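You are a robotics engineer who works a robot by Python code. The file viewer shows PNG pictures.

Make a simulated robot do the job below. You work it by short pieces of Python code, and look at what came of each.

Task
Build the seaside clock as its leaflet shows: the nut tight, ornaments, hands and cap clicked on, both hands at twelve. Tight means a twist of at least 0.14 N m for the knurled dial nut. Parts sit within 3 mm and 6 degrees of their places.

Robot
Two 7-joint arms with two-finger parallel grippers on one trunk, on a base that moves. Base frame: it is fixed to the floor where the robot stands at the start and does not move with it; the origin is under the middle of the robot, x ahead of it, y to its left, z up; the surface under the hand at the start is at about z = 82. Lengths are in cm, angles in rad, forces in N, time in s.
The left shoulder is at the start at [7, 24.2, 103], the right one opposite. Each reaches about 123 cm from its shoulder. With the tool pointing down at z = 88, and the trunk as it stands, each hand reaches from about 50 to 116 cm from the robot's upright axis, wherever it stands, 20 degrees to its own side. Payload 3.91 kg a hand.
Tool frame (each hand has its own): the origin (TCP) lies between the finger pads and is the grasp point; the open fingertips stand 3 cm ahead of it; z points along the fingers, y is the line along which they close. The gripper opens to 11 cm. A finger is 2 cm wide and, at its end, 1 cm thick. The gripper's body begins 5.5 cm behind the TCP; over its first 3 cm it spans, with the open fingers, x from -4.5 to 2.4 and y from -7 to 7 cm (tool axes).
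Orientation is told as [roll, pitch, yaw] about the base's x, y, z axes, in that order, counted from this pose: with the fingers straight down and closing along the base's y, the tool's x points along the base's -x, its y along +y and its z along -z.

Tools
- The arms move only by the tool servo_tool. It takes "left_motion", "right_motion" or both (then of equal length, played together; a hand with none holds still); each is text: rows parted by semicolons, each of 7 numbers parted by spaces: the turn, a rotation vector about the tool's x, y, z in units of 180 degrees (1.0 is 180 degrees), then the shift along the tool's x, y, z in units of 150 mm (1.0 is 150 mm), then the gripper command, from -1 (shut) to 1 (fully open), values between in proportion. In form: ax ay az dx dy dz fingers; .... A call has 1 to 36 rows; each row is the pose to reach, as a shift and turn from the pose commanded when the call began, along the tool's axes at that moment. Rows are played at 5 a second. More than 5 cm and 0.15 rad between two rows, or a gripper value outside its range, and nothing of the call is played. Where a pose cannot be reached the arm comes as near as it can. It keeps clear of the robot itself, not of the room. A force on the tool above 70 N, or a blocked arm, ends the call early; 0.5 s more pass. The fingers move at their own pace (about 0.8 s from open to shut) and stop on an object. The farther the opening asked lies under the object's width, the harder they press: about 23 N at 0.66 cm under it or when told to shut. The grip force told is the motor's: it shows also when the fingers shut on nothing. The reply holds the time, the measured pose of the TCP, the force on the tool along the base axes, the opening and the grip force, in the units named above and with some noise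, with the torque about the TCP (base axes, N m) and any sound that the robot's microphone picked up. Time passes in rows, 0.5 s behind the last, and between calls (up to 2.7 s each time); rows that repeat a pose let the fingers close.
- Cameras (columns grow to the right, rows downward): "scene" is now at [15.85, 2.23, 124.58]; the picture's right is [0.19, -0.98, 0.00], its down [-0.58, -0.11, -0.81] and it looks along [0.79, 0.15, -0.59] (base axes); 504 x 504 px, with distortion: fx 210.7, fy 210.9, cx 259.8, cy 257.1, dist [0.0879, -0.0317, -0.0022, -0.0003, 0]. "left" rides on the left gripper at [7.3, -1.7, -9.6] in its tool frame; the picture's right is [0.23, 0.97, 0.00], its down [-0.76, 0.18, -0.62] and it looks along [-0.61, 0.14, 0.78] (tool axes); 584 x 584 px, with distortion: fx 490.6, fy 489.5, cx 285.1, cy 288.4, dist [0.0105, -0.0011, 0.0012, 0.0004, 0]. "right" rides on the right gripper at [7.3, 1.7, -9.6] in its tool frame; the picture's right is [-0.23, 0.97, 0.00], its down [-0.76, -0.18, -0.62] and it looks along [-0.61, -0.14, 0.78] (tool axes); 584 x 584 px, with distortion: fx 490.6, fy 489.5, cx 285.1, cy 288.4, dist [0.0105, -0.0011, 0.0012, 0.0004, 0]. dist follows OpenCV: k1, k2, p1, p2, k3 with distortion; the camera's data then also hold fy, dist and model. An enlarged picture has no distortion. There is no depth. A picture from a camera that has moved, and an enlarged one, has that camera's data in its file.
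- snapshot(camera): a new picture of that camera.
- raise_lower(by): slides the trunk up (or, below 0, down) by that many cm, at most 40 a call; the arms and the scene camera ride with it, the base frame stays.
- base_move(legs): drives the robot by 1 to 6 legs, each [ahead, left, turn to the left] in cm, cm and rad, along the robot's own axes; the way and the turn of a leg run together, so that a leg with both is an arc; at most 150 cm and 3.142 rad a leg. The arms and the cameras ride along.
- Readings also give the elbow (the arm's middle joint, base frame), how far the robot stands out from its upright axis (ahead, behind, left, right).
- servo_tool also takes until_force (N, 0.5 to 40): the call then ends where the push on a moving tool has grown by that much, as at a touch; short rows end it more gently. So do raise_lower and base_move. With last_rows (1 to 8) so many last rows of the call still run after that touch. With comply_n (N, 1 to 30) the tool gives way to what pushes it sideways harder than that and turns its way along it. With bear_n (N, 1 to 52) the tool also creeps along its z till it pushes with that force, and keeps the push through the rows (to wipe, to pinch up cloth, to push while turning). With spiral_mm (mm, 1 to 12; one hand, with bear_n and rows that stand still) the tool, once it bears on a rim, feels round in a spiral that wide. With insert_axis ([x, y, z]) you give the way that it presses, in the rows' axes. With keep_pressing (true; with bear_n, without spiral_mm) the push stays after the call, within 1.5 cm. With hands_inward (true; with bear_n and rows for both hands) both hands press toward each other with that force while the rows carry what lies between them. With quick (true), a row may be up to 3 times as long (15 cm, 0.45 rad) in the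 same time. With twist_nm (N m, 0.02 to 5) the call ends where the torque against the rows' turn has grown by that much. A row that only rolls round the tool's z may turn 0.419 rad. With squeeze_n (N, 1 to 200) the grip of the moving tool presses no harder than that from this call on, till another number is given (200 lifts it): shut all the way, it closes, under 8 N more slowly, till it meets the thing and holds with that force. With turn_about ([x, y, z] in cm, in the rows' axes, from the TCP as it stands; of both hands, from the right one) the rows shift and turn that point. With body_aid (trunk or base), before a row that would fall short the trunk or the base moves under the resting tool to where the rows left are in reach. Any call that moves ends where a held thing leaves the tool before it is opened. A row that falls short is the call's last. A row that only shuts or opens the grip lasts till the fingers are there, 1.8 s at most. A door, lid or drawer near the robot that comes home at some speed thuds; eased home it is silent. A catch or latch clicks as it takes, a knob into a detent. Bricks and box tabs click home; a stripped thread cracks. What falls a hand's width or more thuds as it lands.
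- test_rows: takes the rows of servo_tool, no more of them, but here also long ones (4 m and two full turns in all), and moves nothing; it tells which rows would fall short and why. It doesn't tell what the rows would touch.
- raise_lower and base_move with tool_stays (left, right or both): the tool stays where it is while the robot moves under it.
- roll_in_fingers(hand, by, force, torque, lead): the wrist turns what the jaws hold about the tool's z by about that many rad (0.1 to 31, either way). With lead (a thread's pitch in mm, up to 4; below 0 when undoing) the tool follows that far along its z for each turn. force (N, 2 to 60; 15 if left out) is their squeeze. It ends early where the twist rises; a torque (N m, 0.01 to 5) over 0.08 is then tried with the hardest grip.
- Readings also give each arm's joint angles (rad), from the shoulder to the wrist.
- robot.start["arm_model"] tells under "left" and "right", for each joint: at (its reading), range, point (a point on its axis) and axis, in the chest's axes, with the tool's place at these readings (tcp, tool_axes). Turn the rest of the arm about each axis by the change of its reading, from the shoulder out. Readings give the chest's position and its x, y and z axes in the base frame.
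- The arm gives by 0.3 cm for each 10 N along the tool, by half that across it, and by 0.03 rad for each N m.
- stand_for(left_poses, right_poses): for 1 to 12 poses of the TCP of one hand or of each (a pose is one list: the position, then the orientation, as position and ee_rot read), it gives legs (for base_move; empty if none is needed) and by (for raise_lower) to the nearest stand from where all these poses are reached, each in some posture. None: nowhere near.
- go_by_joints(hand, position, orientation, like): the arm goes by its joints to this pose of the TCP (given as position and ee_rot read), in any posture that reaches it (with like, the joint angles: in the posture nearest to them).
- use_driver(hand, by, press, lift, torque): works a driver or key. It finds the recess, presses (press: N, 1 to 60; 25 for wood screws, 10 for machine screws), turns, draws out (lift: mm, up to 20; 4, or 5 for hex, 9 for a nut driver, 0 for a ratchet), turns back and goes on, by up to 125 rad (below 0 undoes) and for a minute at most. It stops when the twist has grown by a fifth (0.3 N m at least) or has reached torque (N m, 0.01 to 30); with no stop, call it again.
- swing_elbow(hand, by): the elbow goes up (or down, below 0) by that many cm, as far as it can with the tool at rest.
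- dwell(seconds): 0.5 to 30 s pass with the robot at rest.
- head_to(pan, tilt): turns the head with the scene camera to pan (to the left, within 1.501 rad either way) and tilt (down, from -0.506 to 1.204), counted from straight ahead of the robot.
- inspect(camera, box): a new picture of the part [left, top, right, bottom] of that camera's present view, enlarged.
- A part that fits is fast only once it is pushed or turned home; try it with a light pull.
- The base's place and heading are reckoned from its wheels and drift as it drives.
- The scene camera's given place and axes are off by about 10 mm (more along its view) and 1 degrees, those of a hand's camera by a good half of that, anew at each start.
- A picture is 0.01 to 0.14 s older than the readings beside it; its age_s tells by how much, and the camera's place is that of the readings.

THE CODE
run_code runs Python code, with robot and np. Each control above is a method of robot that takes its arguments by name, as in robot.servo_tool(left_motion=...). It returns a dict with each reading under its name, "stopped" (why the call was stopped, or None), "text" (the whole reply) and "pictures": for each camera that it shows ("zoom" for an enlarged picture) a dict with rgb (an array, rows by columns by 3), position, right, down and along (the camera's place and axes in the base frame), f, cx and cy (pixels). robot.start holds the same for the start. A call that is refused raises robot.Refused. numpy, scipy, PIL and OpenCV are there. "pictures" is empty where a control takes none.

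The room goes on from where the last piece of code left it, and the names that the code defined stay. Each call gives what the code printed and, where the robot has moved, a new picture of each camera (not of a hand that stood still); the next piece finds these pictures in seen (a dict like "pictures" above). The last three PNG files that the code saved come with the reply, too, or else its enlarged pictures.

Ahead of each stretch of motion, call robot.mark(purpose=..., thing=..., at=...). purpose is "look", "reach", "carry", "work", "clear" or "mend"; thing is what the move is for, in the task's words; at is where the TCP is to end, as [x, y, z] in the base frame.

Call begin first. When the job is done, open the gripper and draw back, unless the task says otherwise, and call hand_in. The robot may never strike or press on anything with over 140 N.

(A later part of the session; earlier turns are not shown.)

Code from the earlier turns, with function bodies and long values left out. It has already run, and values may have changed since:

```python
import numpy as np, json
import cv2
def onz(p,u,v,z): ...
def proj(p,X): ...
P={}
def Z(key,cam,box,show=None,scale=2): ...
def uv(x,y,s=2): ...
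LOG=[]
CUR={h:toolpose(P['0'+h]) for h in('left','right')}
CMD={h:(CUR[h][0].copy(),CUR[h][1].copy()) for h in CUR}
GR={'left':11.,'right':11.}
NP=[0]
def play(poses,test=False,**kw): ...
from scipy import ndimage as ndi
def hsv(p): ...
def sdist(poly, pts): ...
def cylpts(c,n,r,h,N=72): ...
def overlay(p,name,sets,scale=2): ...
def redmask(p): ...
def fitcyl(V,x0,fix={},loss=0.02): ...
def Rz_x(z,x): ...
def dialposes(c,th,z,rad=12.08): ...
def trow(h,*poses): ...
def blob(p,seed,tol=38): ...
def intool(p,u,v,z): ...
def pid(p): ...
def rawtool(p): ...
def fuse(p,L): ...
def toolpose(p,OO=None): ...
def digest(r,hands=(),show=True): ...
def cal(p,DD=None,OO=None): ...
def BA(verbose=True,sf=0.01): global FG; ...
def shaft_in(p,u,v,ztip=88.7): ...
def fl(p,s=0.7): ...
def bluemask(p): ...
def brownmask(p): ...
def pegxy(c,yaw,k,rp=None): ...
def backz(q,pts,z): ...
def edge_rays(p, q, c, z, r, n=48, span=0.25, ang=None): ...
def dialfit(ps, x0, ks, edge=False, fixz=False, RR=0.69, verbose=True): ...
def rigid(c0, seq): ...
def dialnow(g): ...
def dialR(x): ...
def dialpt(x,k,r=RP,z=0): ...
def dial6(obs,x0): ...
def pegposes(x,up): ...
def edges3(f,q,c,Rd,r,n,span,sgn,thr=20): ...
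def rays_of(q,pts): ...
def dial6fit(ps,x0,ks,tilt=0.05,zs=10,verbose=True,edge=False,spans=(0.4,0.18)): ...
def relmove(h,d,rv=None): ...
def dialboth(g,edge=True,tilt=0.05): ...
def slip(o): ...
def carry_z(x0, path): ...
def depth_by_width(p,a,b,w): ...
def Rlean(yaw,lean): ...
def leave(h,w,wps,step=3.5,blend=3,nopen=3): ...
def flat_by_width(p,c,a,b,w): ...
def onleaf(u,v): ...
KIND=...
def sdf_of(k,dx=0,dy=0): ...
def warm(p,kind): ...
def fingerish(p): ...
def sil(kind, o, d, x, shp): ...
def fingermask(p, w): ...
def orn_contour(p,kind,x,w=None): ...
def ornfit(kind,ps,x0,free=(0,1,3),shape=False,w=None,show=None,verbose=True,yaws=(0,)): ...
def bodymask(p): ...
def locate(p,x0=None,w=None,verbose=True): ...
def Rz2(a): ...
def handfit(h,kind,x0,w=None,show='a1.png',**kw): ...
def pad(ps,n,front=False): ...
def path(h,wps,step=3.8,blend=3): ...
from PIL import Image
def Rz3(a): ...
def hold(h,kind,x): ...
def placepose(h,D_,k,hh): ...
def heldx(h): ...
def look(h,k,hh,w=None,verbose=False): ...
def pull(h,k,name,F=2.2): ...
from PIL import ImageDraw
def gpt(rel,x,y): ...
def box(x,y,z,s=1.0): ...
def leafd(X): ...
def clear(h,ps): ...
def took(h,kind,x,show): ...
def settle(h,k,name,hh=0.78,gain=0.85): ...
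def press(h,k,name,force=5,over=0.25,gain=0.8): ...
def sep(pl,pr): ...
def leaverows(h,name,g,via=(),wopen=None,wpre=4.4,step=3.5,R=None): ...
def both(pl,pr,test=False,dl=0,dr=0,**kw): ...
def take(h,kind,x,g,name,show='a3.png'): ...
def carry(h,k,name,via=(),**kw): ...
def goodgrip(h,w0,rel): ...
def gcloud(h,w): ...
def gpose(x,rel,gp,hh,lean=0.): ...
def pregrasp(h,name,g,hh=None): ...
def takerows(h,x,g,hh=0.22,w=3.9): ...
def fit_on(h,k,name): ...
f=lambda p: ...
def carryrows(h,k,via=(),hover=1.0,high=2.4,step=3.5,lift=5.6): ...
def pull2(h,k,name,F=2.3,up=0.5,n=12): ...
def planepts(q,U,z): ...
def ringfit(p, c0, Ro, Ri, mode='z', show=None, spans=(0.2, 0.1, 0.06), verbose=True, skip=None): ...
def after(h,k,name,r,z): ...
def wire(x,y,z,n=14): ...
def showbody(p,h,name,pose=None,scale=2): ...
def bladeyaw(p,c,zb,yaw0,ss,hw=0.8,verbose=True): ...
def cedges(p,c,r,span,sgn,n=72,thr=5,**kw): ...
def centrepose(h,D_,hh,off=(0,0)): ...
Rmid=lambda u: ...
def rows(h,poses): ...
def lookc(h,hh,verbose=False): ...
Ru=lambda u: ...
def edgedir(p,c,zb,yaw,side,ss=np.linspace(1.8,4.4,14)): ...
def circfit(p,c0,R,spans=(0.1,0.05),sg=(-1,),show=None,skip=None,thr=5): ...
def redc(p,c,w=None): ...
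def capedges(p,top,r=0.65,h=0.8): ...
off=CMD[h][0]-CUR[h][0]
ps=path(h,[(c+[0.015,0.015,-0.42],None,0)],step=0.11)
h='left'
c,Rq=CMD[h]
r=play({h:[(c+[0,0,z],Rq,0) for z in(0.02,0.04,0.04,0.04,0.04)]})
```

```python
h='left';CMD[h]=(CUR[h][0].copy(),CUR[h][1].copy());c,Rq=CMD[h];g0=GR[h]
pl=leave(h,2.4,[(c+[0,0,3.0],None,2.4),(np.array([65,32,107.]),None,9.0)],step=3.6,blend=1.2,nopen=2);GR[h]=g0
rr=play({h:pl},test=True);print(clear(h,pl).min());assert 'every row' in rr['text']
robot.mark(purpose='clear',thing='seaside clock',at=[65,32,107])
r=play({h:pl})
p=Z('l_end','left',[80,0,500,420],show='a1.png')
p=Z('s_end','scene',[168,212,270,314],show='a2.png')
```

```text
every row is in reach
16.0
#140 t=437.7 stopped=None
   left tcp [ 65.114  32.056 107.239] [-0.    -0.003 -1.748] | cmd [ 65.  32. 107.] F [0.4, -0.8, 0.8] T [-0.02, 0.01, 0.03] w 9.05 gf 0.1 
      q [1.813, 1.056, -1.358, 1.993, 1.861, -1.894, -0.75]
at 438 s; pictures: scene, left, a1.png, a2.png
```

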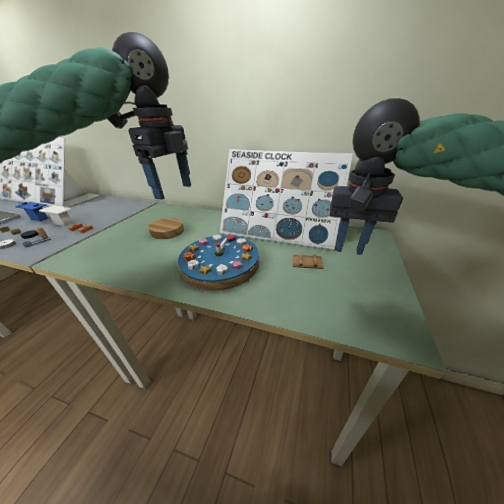

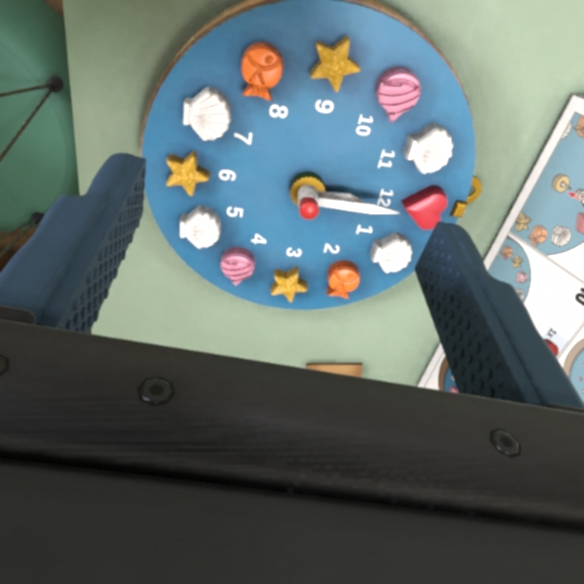

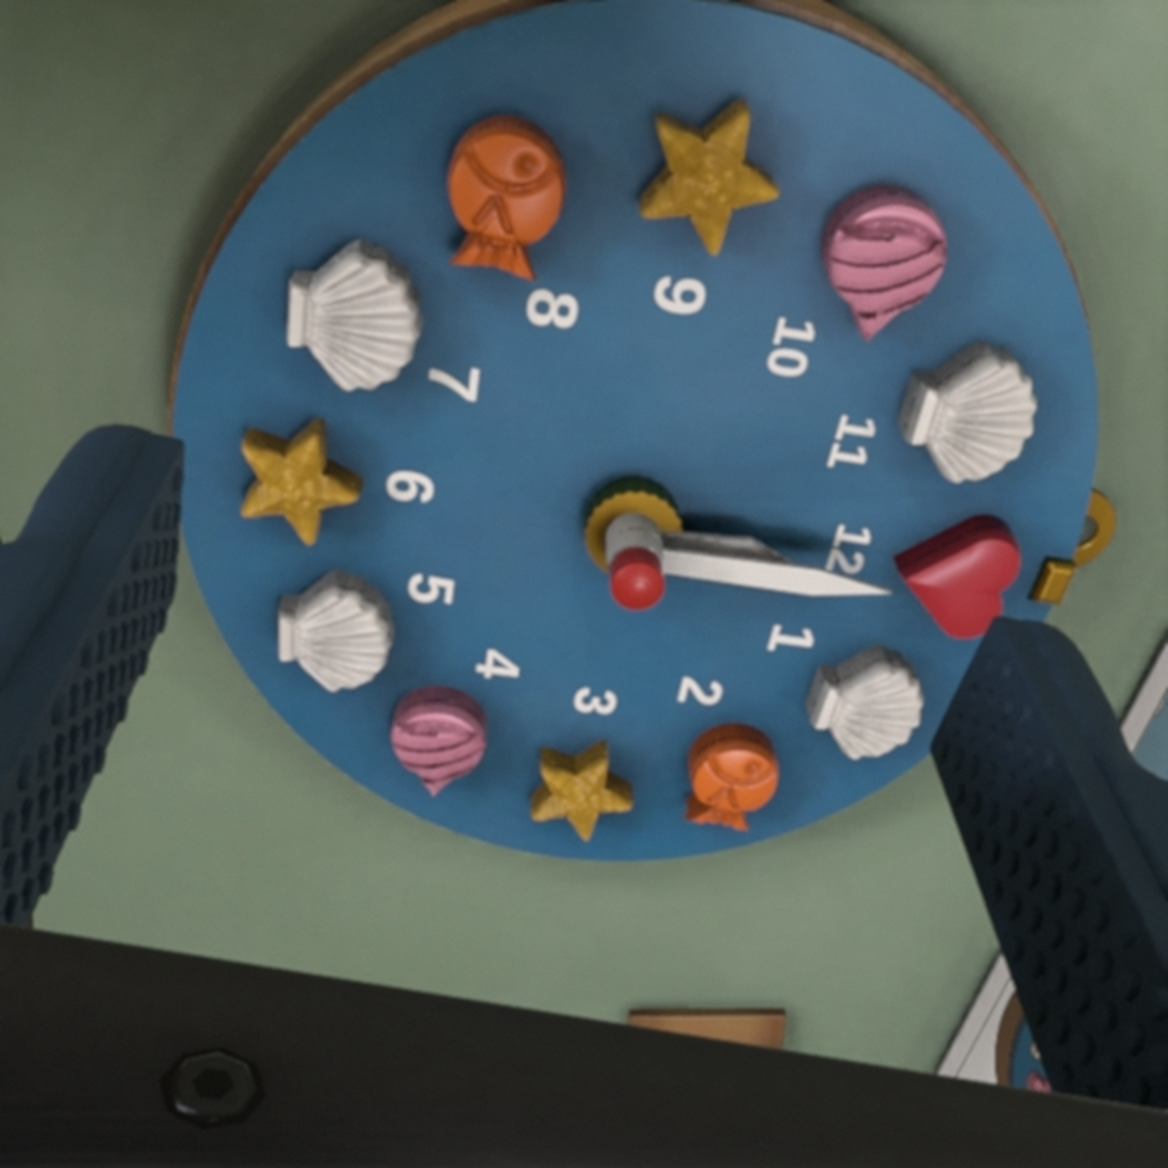

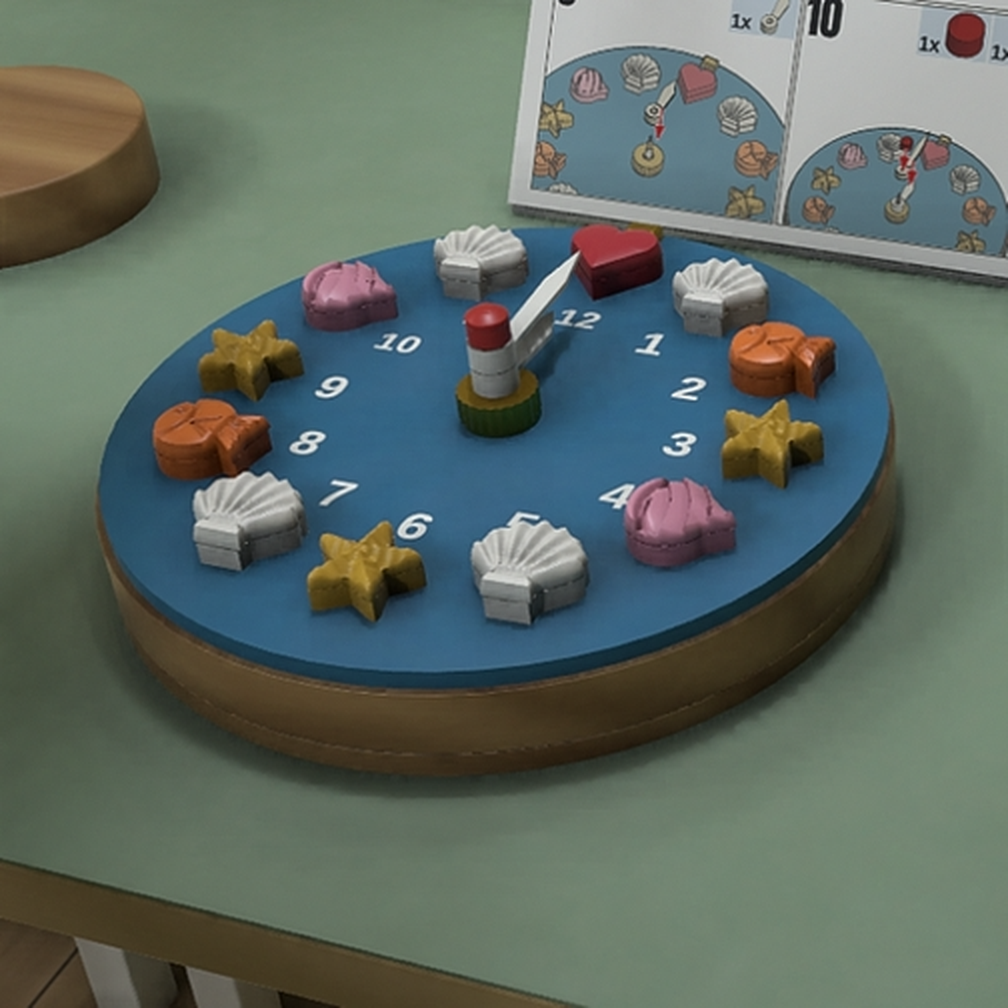

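```python
pf=P['%dleft'%NP[0]];Df=locate(pf,w=9.05);qf=cal(pf)
for k in range(12):
    pk=dialpt(Df,k);u=proj(qf,pk+[0,0,.6])[0];b=[int(max(0,u[0]-52)),int(max(0,u[1]-52))];p=Z('fin%d'%k,'left',b+[b[0]+104,b[1]+104])
    x=ornfit(KIND[k],[p],np.r_[pk,Df[3]],w=9.05,verbose=False,yaws=(-.1,0,.1))
    print(k or 12,KIND[k],'off mm',(10*(x[:2]-pk[:2])).round(1),'yaw vs dial',np.degrees(x[3]-Df[3]).round(1))
p=Z('fin_h','left',[285,140,415,270],show='a1.png')
q=cal(P['l_end']);tip=onz(q,*uv(890,592),Df[2]+2.12);print('minute',np.degrees(np.arctan2(*(tip-Df[:3])[1::-1])-Df[3]).round(1))
print([(i+1,[l_ for l_ in l['text'].split('\n') if l_.startswith('heard')]) for i,l in enumerate(LOG) if 'heard' in l['text']])
def knurl(p,D_,z=1.03):
    q=cal(p);f=fl(p,0.7);c=D_[:3]+[0,0,z];d=q['position'][:2]-c[:2];a0=np.arctan2(d[1],d[0]);A=a0+np.linspace(-np.pi,np.pi,720,endpoint=False);Rr=[]
    rr=np.linspace(1.05,1.6,56)
    for a in A:
        u=proj(q,c+np.outer(rr,[np.cos(a),np.sin(a),0]));v=np.stack([ndi.map_coordinates(f[...,k],[u[:,1],u[:,0]],order=1,mode='nearest') for k in range(3)],1)
        Rr.append(v)
    return A,np.array(Rr)
im=Image.new('RGB',(1440,4*170))
for i,(key,full,w) in enumerate((('r45_a','45right',3.3),('l_hh4','125left',1.31),('r_mh4','131right',1.32),('l_cap4','135left',1.23))):
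    D_=locate(P[full],w=w,verbose=False);A,V=knurl(P[key],D_);rel=(np.degrees(A-D_[3]))%360;o=np.argsort(rel)
    im.paste(Image.fromarray(V[o].transpose(1,0,2).astype(np.uint8)).resize((1440,168)),(0,170*i))
d=ImageDraw.Draw(im)
for a in range(0,360,15): d.line([(4*a,0),(4*a,680)],fill=(255,0,255))
im.save('a2.png');Image.fromarray(P['r45_a']['rgb']).save('a3.png');print(LOG[44]['text'][-600:])
```

```text
dial [67.061 23.725 85.554] yaw -5.74 tilt [-0.  0.] med 0.0078 num 584 [(None, 181)]
12 heart off mm [ 0.3 -0.3] yaw vs dial 0.0
1 scallop off mm [ 0.1 -0.3] yaw vs dial 1.2
2 fish off mm [0.1 0.3] yaw vs dial -1.6
3 star off mm [ 0.2 -0.5] yaw vs dial -0.2
4 conch off mm [ 0.2 -0.3] yaw vs dial -1.4
5 scallop off mm [ 0.2 -0.1] yaw vs dial 4.3
6 star off mm [ 0.3 -0.3] yaw vs dial 0.2
7 scallop off mm [ 0.2 -0.1] yaw vs dial 1.3
8 fish off mm [0.2 0.1] yaw vs dial -2.2
9 star off mm [ 0.2 -0.2] yaw vs dial -0.3
10 conch off mm [ 0.  -0.1] yaw vs dial 0.1
11 scallop off mm [-0.1 -0.2] yaw vs dial 4.1
minute 0.6
[(50, ['heard: snap']), (53, ['heard: snap']), (59, ['heard: snap']), (63, ['heard: snap']), (68, ['heard: snap']), (75, ['heard: snap']), (81, ['heard: snap']), (87, ['heard: snap']), (93, ['heard: snap']), (97, ['heard: snap']), (99, ['heard: pop']), (101, ['heard: snap']), (103, ['heard: pop']), (105, ['heard: snap']), (106, ['heard: pop']), (108, ['heard: snap']), (114, ['heard: snap']), (120, ['heard: snap']), (121, ['heard: pop']), (123, ['heard: snap']), (128, ['heard: snap']), (133, ['heard: snap']), (137, ['heard: snap'])]
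8]
right_mean force: [-0.22, -0.02, -0.28]
right_ft_torque: [0.02, -0.03, 0.01]
right_grip_width: 3.57
right_gripper_force: 0.1
right_joint angles: [1.74, 0.108, -1.635, 1.648, -1.412, 1.504, -0.014]
right_elbow: [60.04, -26.11, 110.89]
trunk travel left (down, up): [-46.7, 47.3]
robot x, y, heading: [-0.12, 0.03, 0.002]
stands out: [72.8, 27.0, 85.7, 32.8]
chest position: [0.89, 0.53, 102.1]
chest axes: [[1.0, 0.0, -0.0088], [0.0, 1.0, -0.0052], [0.0088, 0.0052, 0.9999]]
head pan, tilt: [0.188, 0.623]
fingers rolled: 0.96
strokes: 2
stopped: the twist at the wrist rose to the torque asked for
at 438 s; pictures: a1.png, a2.png, a3.png
```

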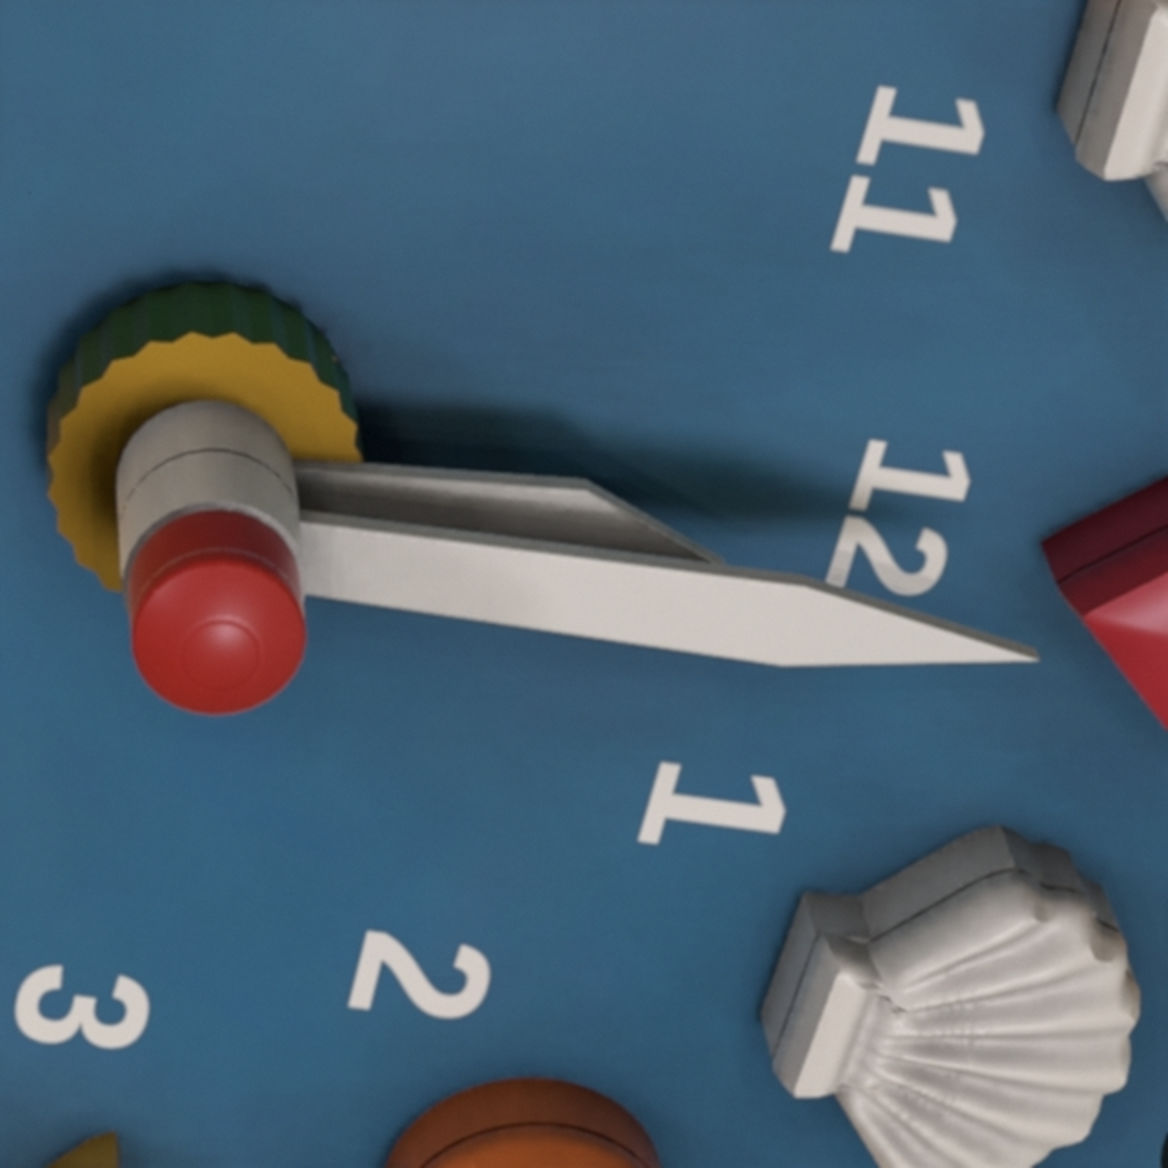

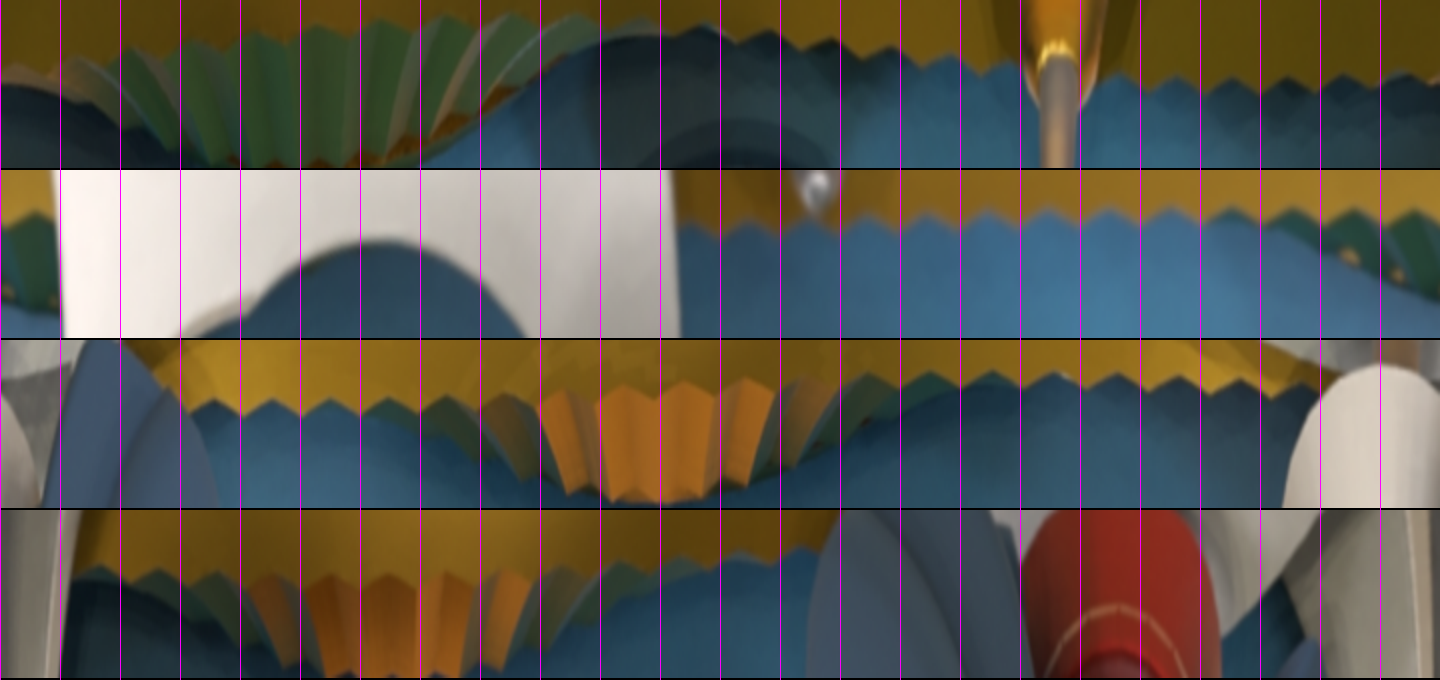

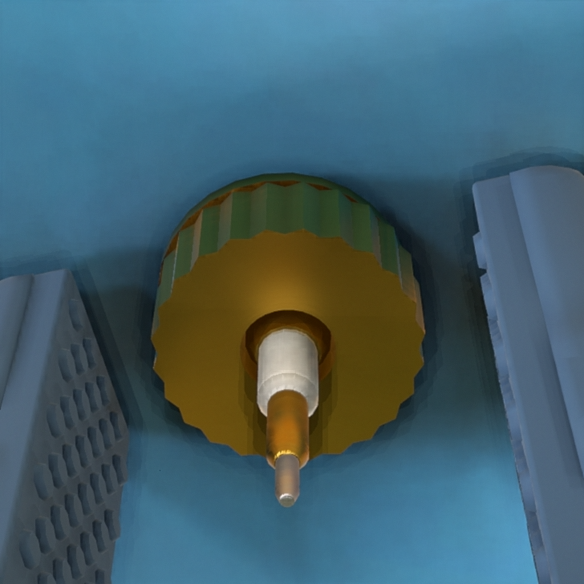

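```python
def rect(p,c,yaw,z,half=2.1,n=420):
    q=cal(p);g=np.linspace(half,-half,n);U_,L_=np.meshgrid(g,g,indexing='ij');X=np.c_[np.c_[U_.ravel(),L_.ravel()]@Rz2(yaw).T+c[:2],np.full(n*n,z)]
    u=proj(q,X).astype(np.float32).reshape(n,n,2);return cv2.remap(p['rgb'],u[...,0],u[...,1],cv2.INTER_CUBIC)
im=Image.new('RGB',(1680,840))
for i,k in enumerate((1,5,7,11,2,8,4,10)):
    a=rect(P['fin%d'%k],dialpt(Df,k),Df[3],Df[2]+0.95);im.paste(Image.fromarray(a),(420*(i%4),420*(i//4)))
    if i<4:
        g=cv2.GaussianBlur(a[...,0].astype(float),(0,0),1.0);cols=np.arange(165,256,5);ys=[325+np.argmin(np.gradient(g[325:400,c_])) for c_ in cols]
        print(k,'hinge edge tilt deg',np.degrees(np.arctan(-np.polyfit(cols,ys,1)[0])).round(1),ys[::3])
d=ImageDraw.Draw(im)
for i in range(4): d.line([(420*i+210,0),(420*i+210,840)],fill=(255,0,255))
for y in(354,630): d.line([(0,y),(1680,y)],fill=(0,255,0))
im.save('a1.png')
q=cal(P['fin_h']);cn=onz(q,*uv(586,490),Df[2]+1.28);v=(cn-Df[:3])[:2]@Rz2(Df[3]);print('hour blade corner (up,left)',v,'angle',np.degrees(np.arctan2(v[1],v[0])-np.arctan2(0.505,2.93)).round(1))
```

```text
1 hinge edge tilt deg -1.6 [np.int64(330), np.int64(331), np.int64(331), np.int64(332), np.int64(332), np.int64(332), np.int64(333)]
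5 hinge edge tilt deg 1.8 [np.int64(350), np.int64(350), np.int64(349), np.int64(349), np.int64(348), np.int64(348), np.int64(347)]
7 hinge edge tilt deg -0.7 [np.int64(348), np.int64(348), np.int64(349), np.int64(349), np.int64(349), np.int64(349), np.int64(349)]
11 hinge edge tilt deg 1.4 [np.int64(335), np.int64(334), np.int64(334), np.int64(334), np.int64(333), np.int64(333), np.int64(332)]
hour blade corner (up,left) [2.932 0.498] angle -0.1
at 438 s; pictures: a1.png
```

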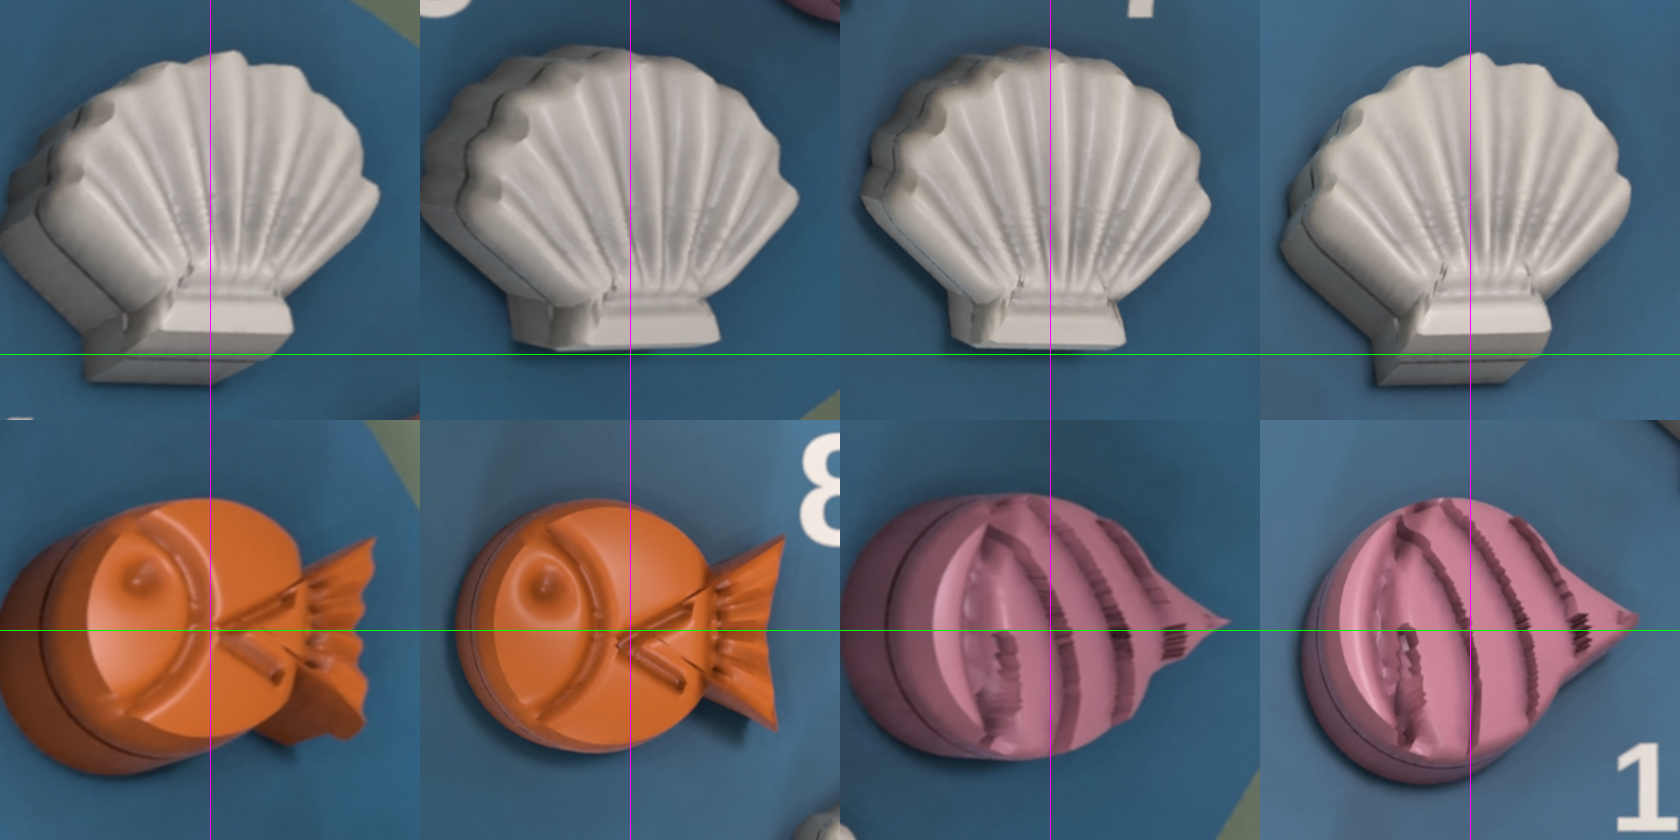

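Request:
hand_in()

```text
Handed in.
```

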